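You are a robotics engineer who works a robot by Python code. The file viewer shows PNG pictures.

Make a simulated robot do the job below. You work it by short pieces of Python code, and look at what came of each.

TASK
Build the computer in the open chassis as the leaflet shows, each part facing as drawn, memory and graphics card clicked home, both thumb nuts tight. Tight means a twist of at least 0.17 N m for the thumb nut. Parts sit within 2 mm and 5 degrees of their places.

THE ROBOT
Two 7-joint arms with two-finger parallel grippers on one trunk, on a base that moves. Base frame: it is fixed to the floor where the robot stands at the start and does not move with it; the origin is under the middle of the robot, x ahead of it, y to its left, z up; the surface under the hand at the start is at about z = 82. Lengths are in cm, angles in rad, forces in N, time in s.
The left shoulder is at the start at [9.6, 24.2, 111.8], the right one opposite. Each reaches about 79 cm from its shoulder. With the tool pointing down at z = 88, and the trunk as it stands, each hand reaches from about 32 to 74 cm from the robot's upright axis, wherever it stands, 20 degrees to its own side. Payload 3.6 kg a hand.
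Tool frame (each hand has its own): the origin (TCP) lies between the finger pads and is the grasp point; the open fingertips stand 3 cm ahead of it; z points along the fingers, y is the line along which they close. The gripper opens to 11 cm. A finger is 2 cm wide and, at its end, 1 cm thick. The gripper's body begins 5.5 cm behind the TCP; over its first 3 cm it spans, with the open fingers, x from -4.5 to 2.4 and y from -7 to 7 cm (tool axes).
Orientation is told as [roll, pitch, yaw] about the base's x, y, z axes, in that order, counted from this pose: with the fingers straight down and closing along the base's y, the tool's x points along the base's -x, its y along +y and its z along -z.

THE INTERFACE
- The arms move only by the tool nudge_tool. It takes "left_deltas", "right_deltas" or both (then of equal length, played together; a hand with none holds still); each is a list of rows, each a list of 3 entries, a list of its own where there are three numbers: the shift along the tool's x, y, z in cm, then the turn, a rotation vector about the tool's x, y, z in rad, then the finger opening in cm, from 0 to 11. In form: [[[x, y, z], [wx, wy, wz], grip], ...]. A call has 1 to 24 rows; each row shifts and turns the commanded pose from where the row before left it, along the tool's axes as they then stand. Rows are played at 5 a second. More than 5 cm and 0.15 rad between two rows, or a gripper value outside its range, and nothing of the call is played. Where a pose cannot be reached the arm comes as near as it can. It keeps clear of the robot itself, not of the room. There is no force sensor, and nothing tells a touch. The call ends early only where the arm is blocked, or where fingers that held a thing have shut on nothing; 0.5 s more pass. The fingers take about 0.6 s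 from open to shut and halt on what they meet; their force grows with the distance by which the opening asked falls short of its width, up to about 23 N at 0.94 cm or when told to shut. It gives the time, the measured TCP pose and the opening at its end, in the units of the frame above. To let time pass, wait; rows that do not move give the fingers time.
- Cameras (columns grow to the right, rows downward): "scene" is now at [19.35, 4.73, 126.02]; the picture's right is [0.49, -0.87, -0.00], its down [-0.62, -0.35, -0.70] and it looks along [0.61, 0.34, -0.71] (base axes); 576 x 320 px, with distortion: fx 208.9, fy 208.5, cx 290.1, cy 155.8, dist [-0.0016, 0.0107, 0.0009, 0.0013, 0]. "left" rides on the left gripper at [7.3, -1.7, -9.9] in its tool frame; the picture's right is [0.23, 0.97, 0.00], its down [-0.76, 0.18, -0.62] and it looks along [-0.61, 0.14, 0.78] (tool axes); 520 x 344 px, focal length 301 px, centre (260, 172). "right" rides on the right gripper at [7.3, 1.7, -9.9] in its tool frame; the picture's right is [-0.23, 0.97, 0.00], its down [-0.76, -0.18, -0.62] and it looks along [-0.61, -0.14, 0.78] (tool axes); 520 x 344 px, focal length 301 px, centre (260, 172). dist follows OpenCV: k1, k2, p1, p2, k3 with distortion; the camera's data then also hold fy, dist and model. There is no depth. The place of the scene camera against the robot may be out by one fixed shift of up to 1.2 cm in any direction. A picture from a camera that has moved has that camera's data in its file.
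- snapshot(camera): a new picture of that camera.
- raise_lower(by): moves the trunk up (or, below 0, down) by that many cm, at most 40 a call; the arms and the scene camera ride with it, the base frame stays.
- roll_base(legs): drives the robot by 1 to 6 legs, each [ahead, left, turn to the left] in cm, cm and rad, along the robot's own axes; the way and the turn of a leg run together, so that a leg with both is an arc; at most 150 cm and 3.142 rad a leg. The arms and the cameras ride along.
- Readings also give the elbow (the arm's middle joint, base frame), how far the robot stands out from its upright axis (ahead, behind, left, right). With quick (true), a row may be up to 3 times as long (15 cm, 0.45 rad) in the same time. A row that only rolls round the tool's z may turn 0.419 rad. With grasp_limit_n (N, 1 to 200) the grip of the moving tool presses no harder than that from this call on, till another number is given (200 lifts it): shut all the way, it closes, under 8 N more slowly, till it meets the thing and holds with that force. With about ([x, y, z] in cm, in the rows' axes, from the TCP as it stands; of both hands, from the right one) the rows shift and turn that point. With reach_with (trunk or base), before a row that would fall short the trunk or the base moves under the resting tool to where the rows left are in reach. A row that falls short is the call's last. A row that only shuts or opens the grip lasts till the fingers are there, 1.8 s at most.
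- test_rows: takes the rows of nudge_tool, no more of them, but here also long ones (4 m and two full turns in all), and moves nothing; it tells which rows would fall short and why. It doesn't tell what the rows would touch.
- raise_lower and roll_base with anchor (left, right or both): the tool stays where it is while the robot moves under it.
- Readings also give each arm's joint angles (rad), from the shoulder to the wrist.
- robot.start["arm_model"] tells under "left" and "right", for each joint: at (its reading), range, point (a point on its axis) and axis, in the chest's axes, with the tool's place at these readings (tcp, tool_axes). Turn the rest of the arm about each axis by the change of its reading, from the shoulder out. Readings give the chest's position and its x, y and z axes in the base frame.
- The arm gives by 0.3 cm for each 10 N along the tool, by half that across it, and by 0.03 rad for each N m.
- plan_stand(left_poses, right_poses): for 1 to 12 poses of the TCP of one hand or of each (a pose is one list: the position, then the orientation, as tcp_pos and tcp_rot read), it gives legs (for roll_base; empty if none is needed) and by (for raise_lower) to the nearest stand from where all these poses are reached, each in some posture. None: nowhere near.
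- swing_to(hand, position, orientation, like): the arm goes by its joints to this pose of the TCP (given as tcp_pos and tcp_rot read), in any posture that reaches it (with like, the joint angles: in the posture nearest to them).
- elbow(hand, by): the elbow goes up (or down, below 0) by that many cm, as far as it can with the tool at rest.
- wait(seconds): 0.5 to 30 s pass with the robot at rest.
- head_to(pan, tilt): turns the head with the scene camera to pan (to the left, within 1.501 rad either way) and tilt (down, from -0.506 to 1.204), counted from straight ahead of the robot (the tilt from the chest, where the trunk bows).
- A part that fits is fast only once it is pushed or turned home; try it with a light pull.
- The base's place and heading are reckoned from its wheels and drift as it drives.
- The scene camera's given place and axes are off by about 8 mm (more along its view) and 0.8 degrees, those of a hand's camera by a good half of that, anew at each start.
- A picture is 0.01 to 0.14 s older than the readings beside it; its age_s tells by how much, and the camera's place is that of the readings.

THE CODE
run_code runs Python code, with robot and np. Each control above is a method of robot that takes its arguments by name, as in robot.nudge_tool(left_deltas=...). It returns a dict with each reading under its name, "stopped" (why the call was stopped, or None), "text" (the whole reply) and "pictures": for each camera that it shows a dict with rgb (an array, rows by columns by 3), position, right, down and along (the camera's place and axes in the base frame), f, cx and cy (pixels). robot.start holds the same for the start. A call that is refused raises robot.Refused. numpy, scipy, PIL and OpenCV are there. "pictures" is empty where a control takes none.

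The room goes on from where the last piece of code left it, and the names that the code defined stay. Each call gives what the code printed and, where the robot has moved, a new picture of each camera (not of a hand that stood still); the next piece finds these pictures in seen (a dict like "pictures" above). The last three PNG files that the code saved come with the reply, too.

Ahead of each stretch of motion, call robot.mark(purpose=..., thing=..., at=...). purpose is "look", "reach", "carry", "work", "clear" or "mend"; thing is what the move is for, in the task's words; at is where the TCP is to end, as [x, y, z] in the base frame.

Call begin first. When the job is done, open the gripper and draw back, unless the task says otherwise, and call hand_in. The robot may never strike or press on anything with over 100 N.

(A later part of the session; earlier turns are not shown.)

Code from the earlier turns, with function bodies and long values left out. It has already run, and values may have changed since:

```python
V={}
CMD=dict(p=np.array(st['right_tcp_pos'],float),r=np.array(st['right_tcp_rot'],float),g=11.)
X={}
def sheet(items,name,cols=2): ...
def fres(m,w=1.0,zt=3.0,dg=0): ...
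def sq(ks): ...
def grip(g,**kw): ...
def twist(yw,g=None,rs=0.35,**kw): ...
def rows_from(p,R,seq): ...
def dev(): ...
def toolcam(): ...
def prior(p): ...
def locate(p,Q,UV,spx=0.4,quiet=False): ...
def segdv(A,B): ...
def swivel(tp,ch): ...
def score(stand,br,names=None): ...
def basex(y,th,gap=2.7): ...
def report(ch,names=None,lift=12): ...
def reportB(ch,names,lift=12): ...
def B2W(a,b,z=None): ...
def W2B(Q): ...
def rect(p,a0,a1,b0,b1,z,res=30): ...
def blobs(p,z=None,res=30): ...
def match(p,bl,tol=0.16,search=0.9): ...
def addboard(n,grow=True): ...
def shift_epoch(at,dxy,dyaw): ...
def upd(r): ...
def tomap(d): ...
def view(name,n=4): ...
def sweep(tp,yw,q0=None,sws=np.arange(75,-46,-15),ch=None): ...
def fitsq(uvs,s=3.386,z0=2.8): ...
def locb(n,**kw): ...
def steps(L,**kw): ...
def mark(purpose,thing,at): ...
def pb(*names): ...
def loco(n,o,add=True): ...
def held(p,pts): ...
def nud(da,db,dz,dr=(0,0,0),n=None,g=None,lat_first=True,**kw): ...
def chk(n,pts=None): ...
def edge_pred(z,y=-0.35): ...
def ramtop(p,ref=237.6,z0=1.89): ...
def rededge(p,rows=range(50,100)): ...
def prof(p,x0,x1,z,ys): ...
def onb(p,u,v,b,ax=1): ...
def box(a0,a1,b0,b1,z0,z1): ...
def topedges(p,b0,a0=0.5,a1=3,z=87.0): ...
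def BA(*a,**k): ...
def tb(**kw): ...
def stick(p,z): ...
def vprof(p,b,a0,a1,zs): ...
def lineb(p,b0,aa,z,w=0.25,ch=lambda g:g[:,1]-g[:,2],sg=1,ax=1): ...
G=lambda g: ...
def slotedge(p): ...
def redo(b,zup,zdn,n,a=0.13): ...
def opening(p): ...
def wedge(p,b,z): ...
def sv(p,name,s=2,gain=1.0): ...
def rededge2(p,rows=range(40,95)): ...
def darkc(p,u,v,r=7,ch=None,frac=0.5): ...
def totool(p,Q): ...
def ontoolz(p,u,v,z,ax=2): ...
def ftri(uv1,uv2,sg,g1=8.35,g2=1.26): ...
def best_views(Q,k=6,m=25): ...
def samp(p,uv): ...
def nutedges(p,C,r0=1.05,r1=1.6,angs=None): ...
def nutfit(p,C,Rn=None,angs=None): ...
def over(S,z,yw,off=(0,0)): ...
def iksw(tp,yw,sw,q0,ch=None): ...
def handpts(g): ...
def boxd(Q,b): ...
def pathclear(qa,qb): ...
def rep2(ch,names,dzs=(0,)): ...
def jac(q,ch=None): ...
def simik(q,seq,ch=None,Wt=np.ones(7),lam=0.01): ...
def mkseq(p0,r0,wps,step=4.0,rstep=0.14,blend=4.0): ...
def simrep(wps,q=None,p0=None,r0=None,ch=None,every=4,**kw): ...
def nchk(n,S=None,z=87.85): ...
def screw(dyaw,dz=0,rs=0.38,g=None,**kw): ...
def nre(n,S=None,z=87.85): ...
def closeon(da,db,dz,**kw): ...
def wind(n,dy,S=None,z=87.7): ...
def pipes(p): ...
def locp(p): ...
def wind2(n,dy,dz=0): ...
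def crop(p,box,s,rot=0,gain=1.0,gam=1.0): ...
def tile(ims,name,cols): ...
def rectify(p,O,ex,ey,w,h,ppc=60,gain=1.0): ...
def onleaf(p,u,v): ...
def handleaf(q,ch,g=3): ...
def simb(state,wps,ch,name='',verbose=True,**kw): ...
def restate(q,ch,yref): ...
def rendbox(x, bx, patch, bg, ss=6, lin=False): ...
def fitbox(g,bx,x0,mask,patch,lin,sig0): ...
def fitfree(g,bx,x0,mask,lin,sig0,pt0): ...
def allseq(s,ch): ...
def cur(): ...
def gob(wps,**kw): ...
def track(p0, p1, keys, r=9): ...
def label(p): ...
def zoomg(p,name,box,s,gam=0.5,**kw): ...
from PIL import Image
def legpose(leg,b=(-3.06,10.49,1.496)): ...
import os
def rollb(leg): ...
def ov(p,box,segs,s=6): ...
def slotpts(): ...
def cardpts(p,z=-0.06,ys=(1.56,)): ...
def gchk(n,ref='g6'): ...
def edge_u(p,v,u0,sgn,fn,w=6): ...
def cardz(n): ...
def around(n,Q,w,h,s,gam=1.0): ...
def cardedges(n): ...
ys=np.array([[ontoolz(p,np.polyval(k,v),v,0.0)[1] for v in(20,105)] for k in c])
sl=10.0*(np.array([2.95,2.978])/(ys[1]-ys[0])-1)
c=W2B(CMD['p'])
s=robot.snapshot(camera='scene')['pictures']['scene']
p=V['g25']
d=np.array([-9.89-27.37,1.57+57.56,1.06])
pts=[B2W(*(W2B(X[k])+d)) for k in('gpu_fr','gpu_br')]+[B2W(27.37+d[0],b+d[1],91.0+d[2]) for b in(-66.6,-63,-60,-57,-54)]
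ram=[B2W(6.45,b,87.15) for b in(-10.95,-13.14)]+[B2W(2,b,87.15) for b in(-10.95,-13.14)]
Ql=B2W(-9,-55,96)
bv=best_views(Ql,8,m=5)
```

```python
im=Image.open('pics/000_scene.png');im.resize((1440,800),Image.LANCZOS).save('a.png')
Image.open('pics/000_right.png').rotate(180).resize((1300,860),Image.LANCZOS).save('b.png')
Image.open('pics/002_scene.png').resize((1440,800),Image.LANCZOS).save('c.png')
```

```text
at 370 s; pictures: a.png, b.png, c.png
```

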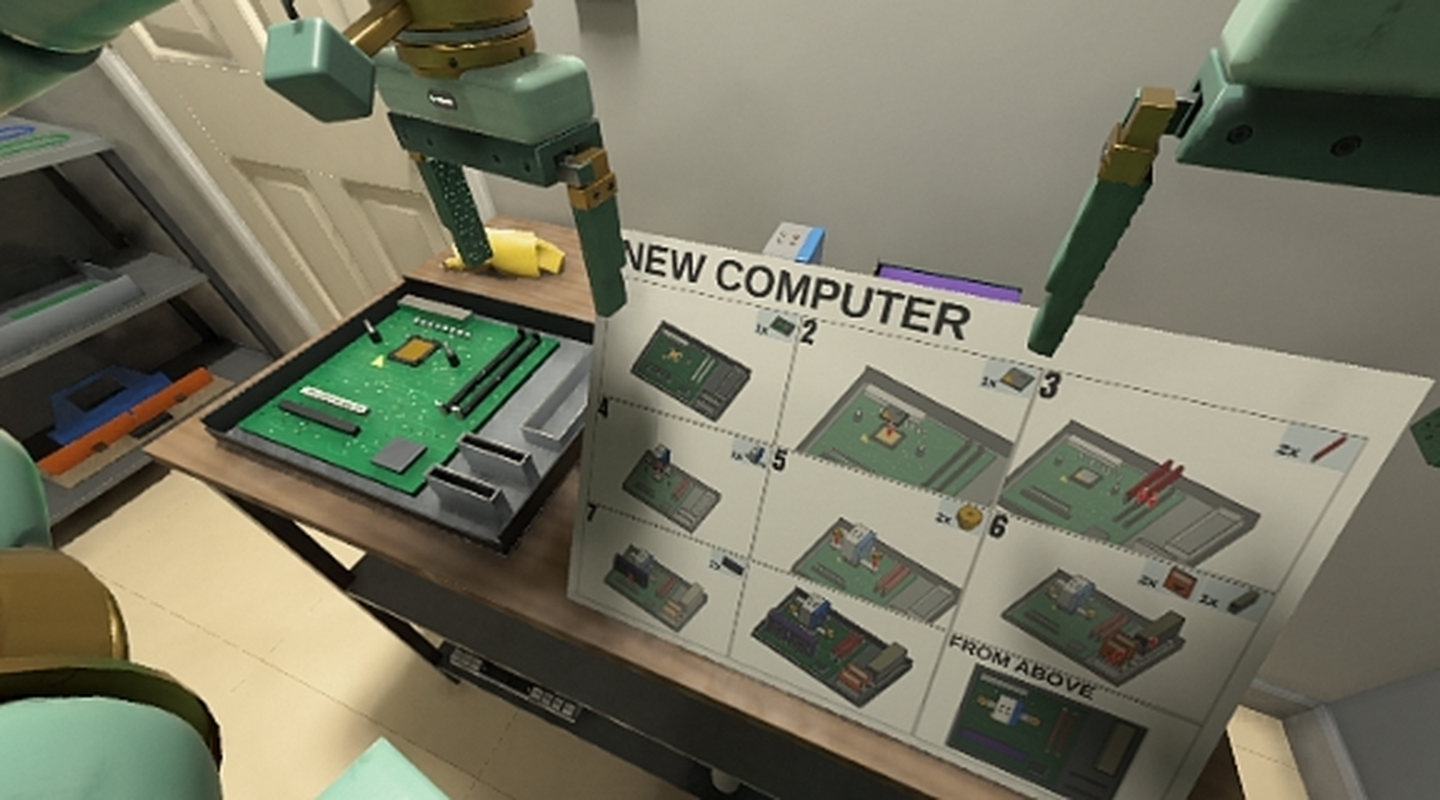

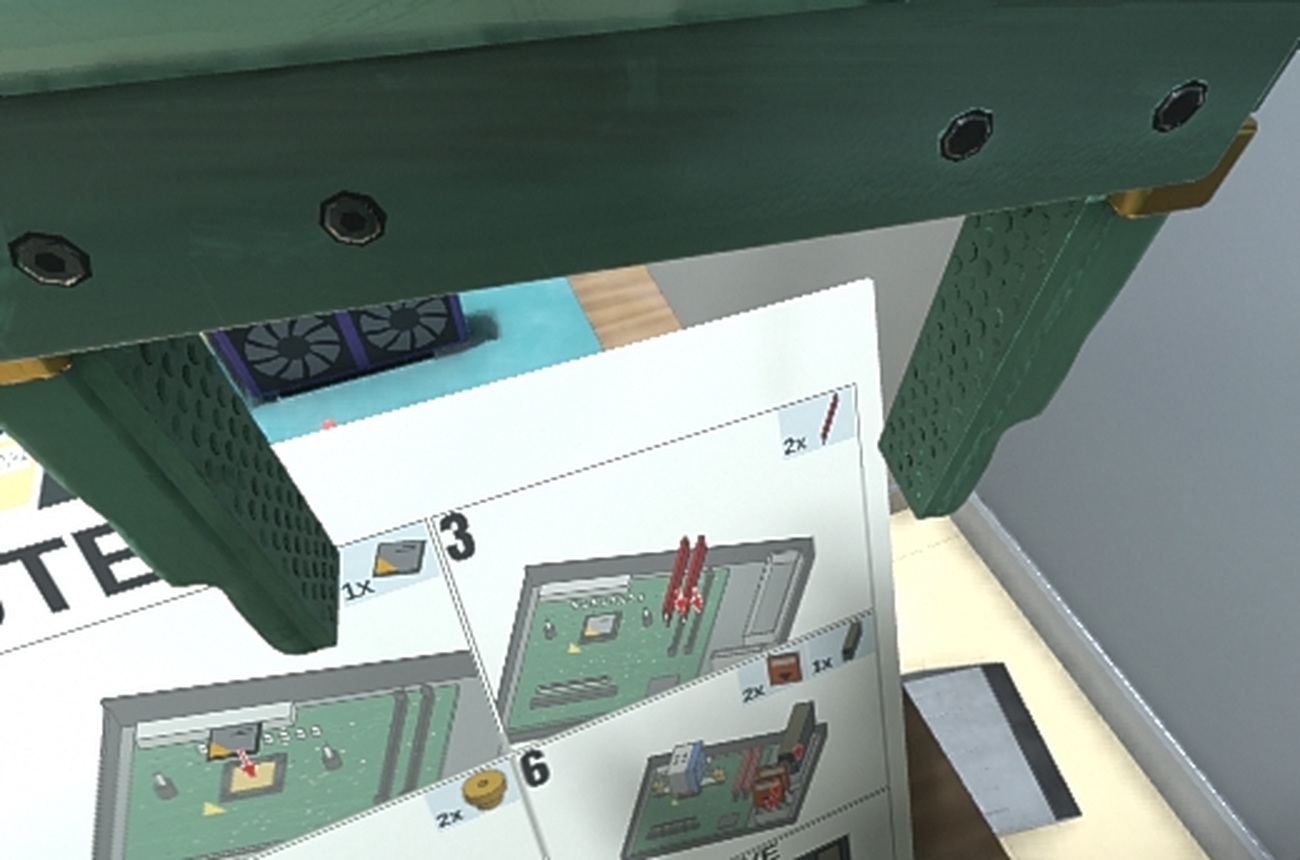

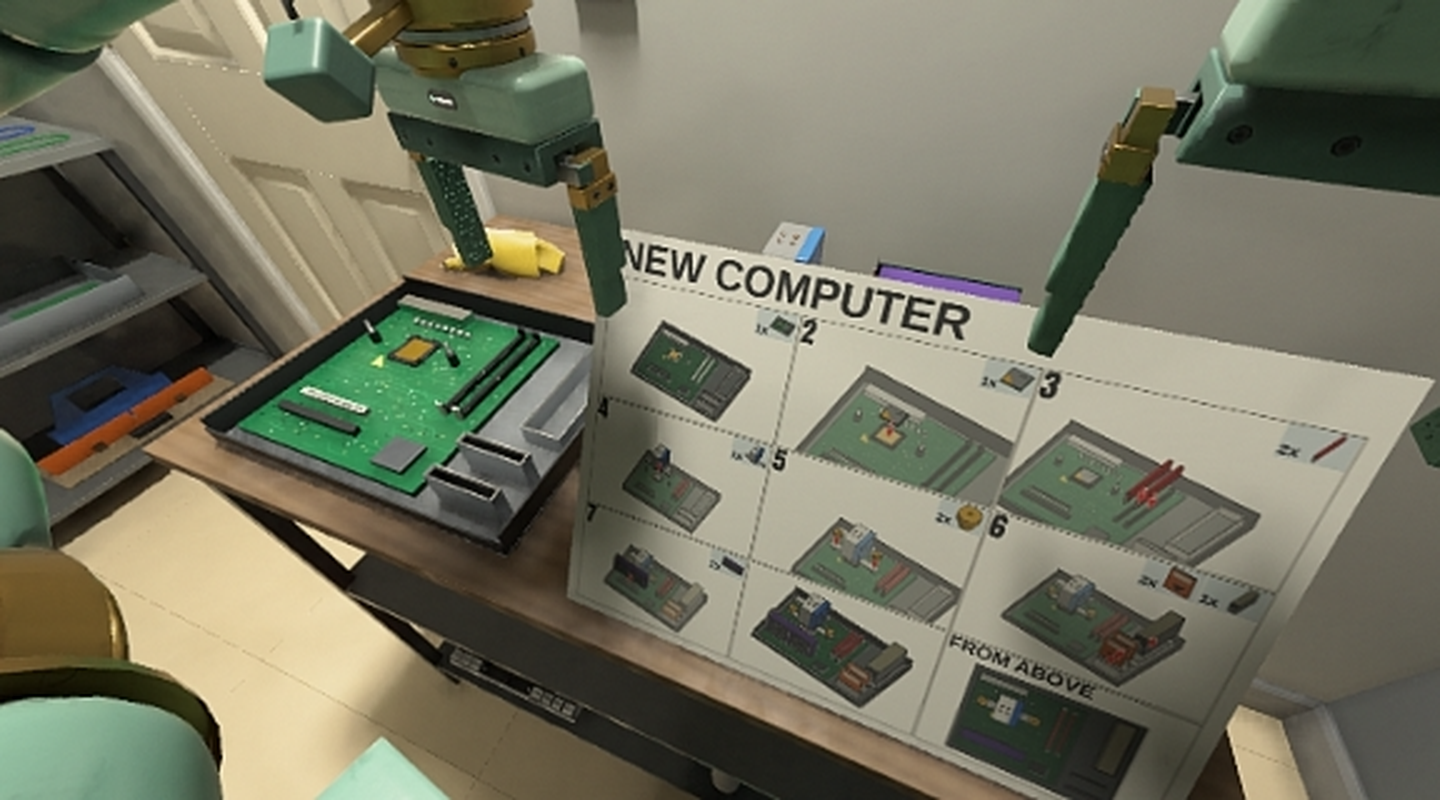

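```python
A_=np.mean([np.asarray(Image.open('pics/%03d_scene.png'%i).convert('RGB'),float) for i in range(0,8)],0)
A_=np.clip(255*(A_/170)**0.8,0,255).astype(np.uint8)
Image.fromarray(A_[215:320,290:490]).resize((1400,735),Image.LANCZOS).save('a.png')
Image.open('pics/000_right.png').rotate(180).crop((235,265,345,344)).resize((1100,790),Image.LANCZOS).save('b.png')
```

```text
at 370 s; pictures: a.png, b.png
```

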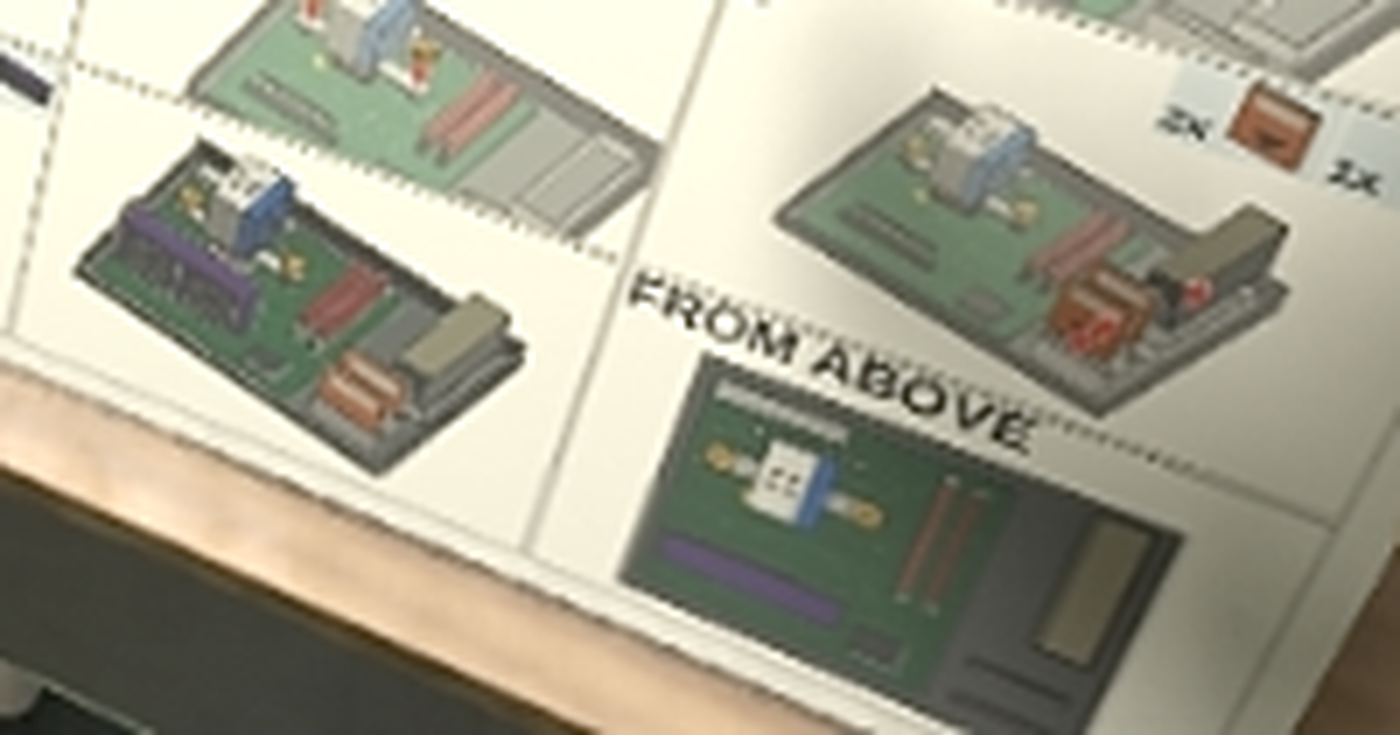

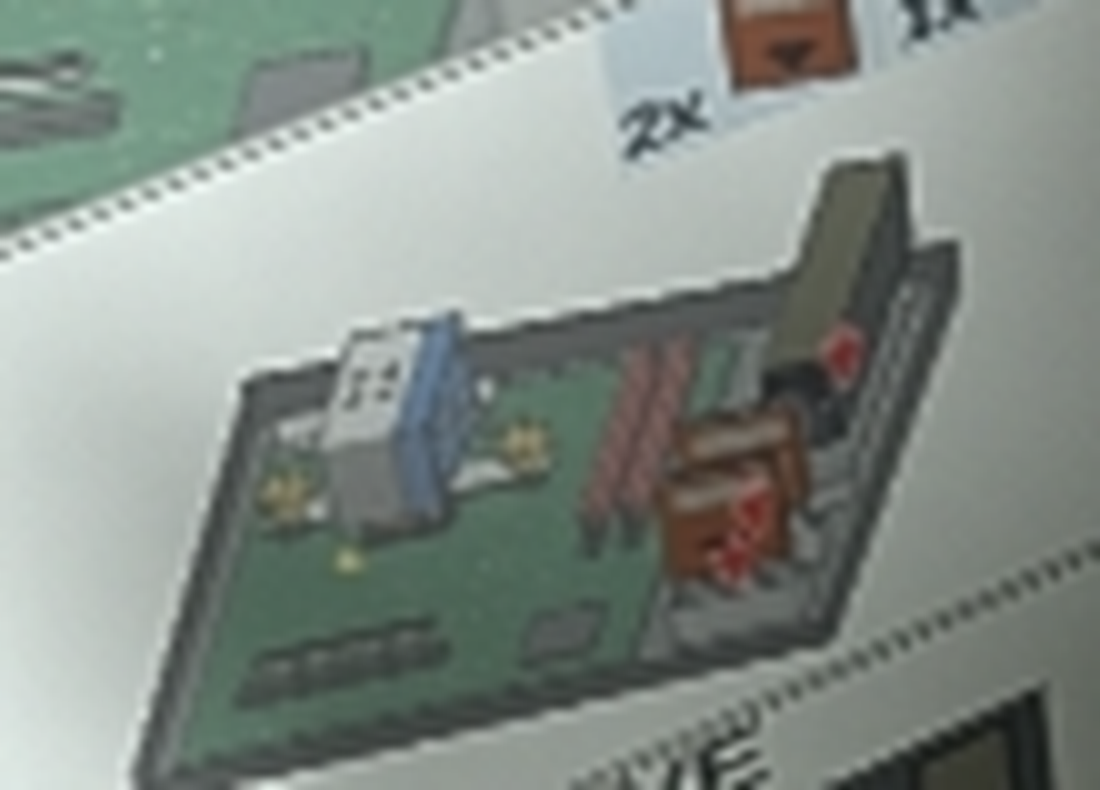

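Request:
hand_in()

```text
Handed in.
```

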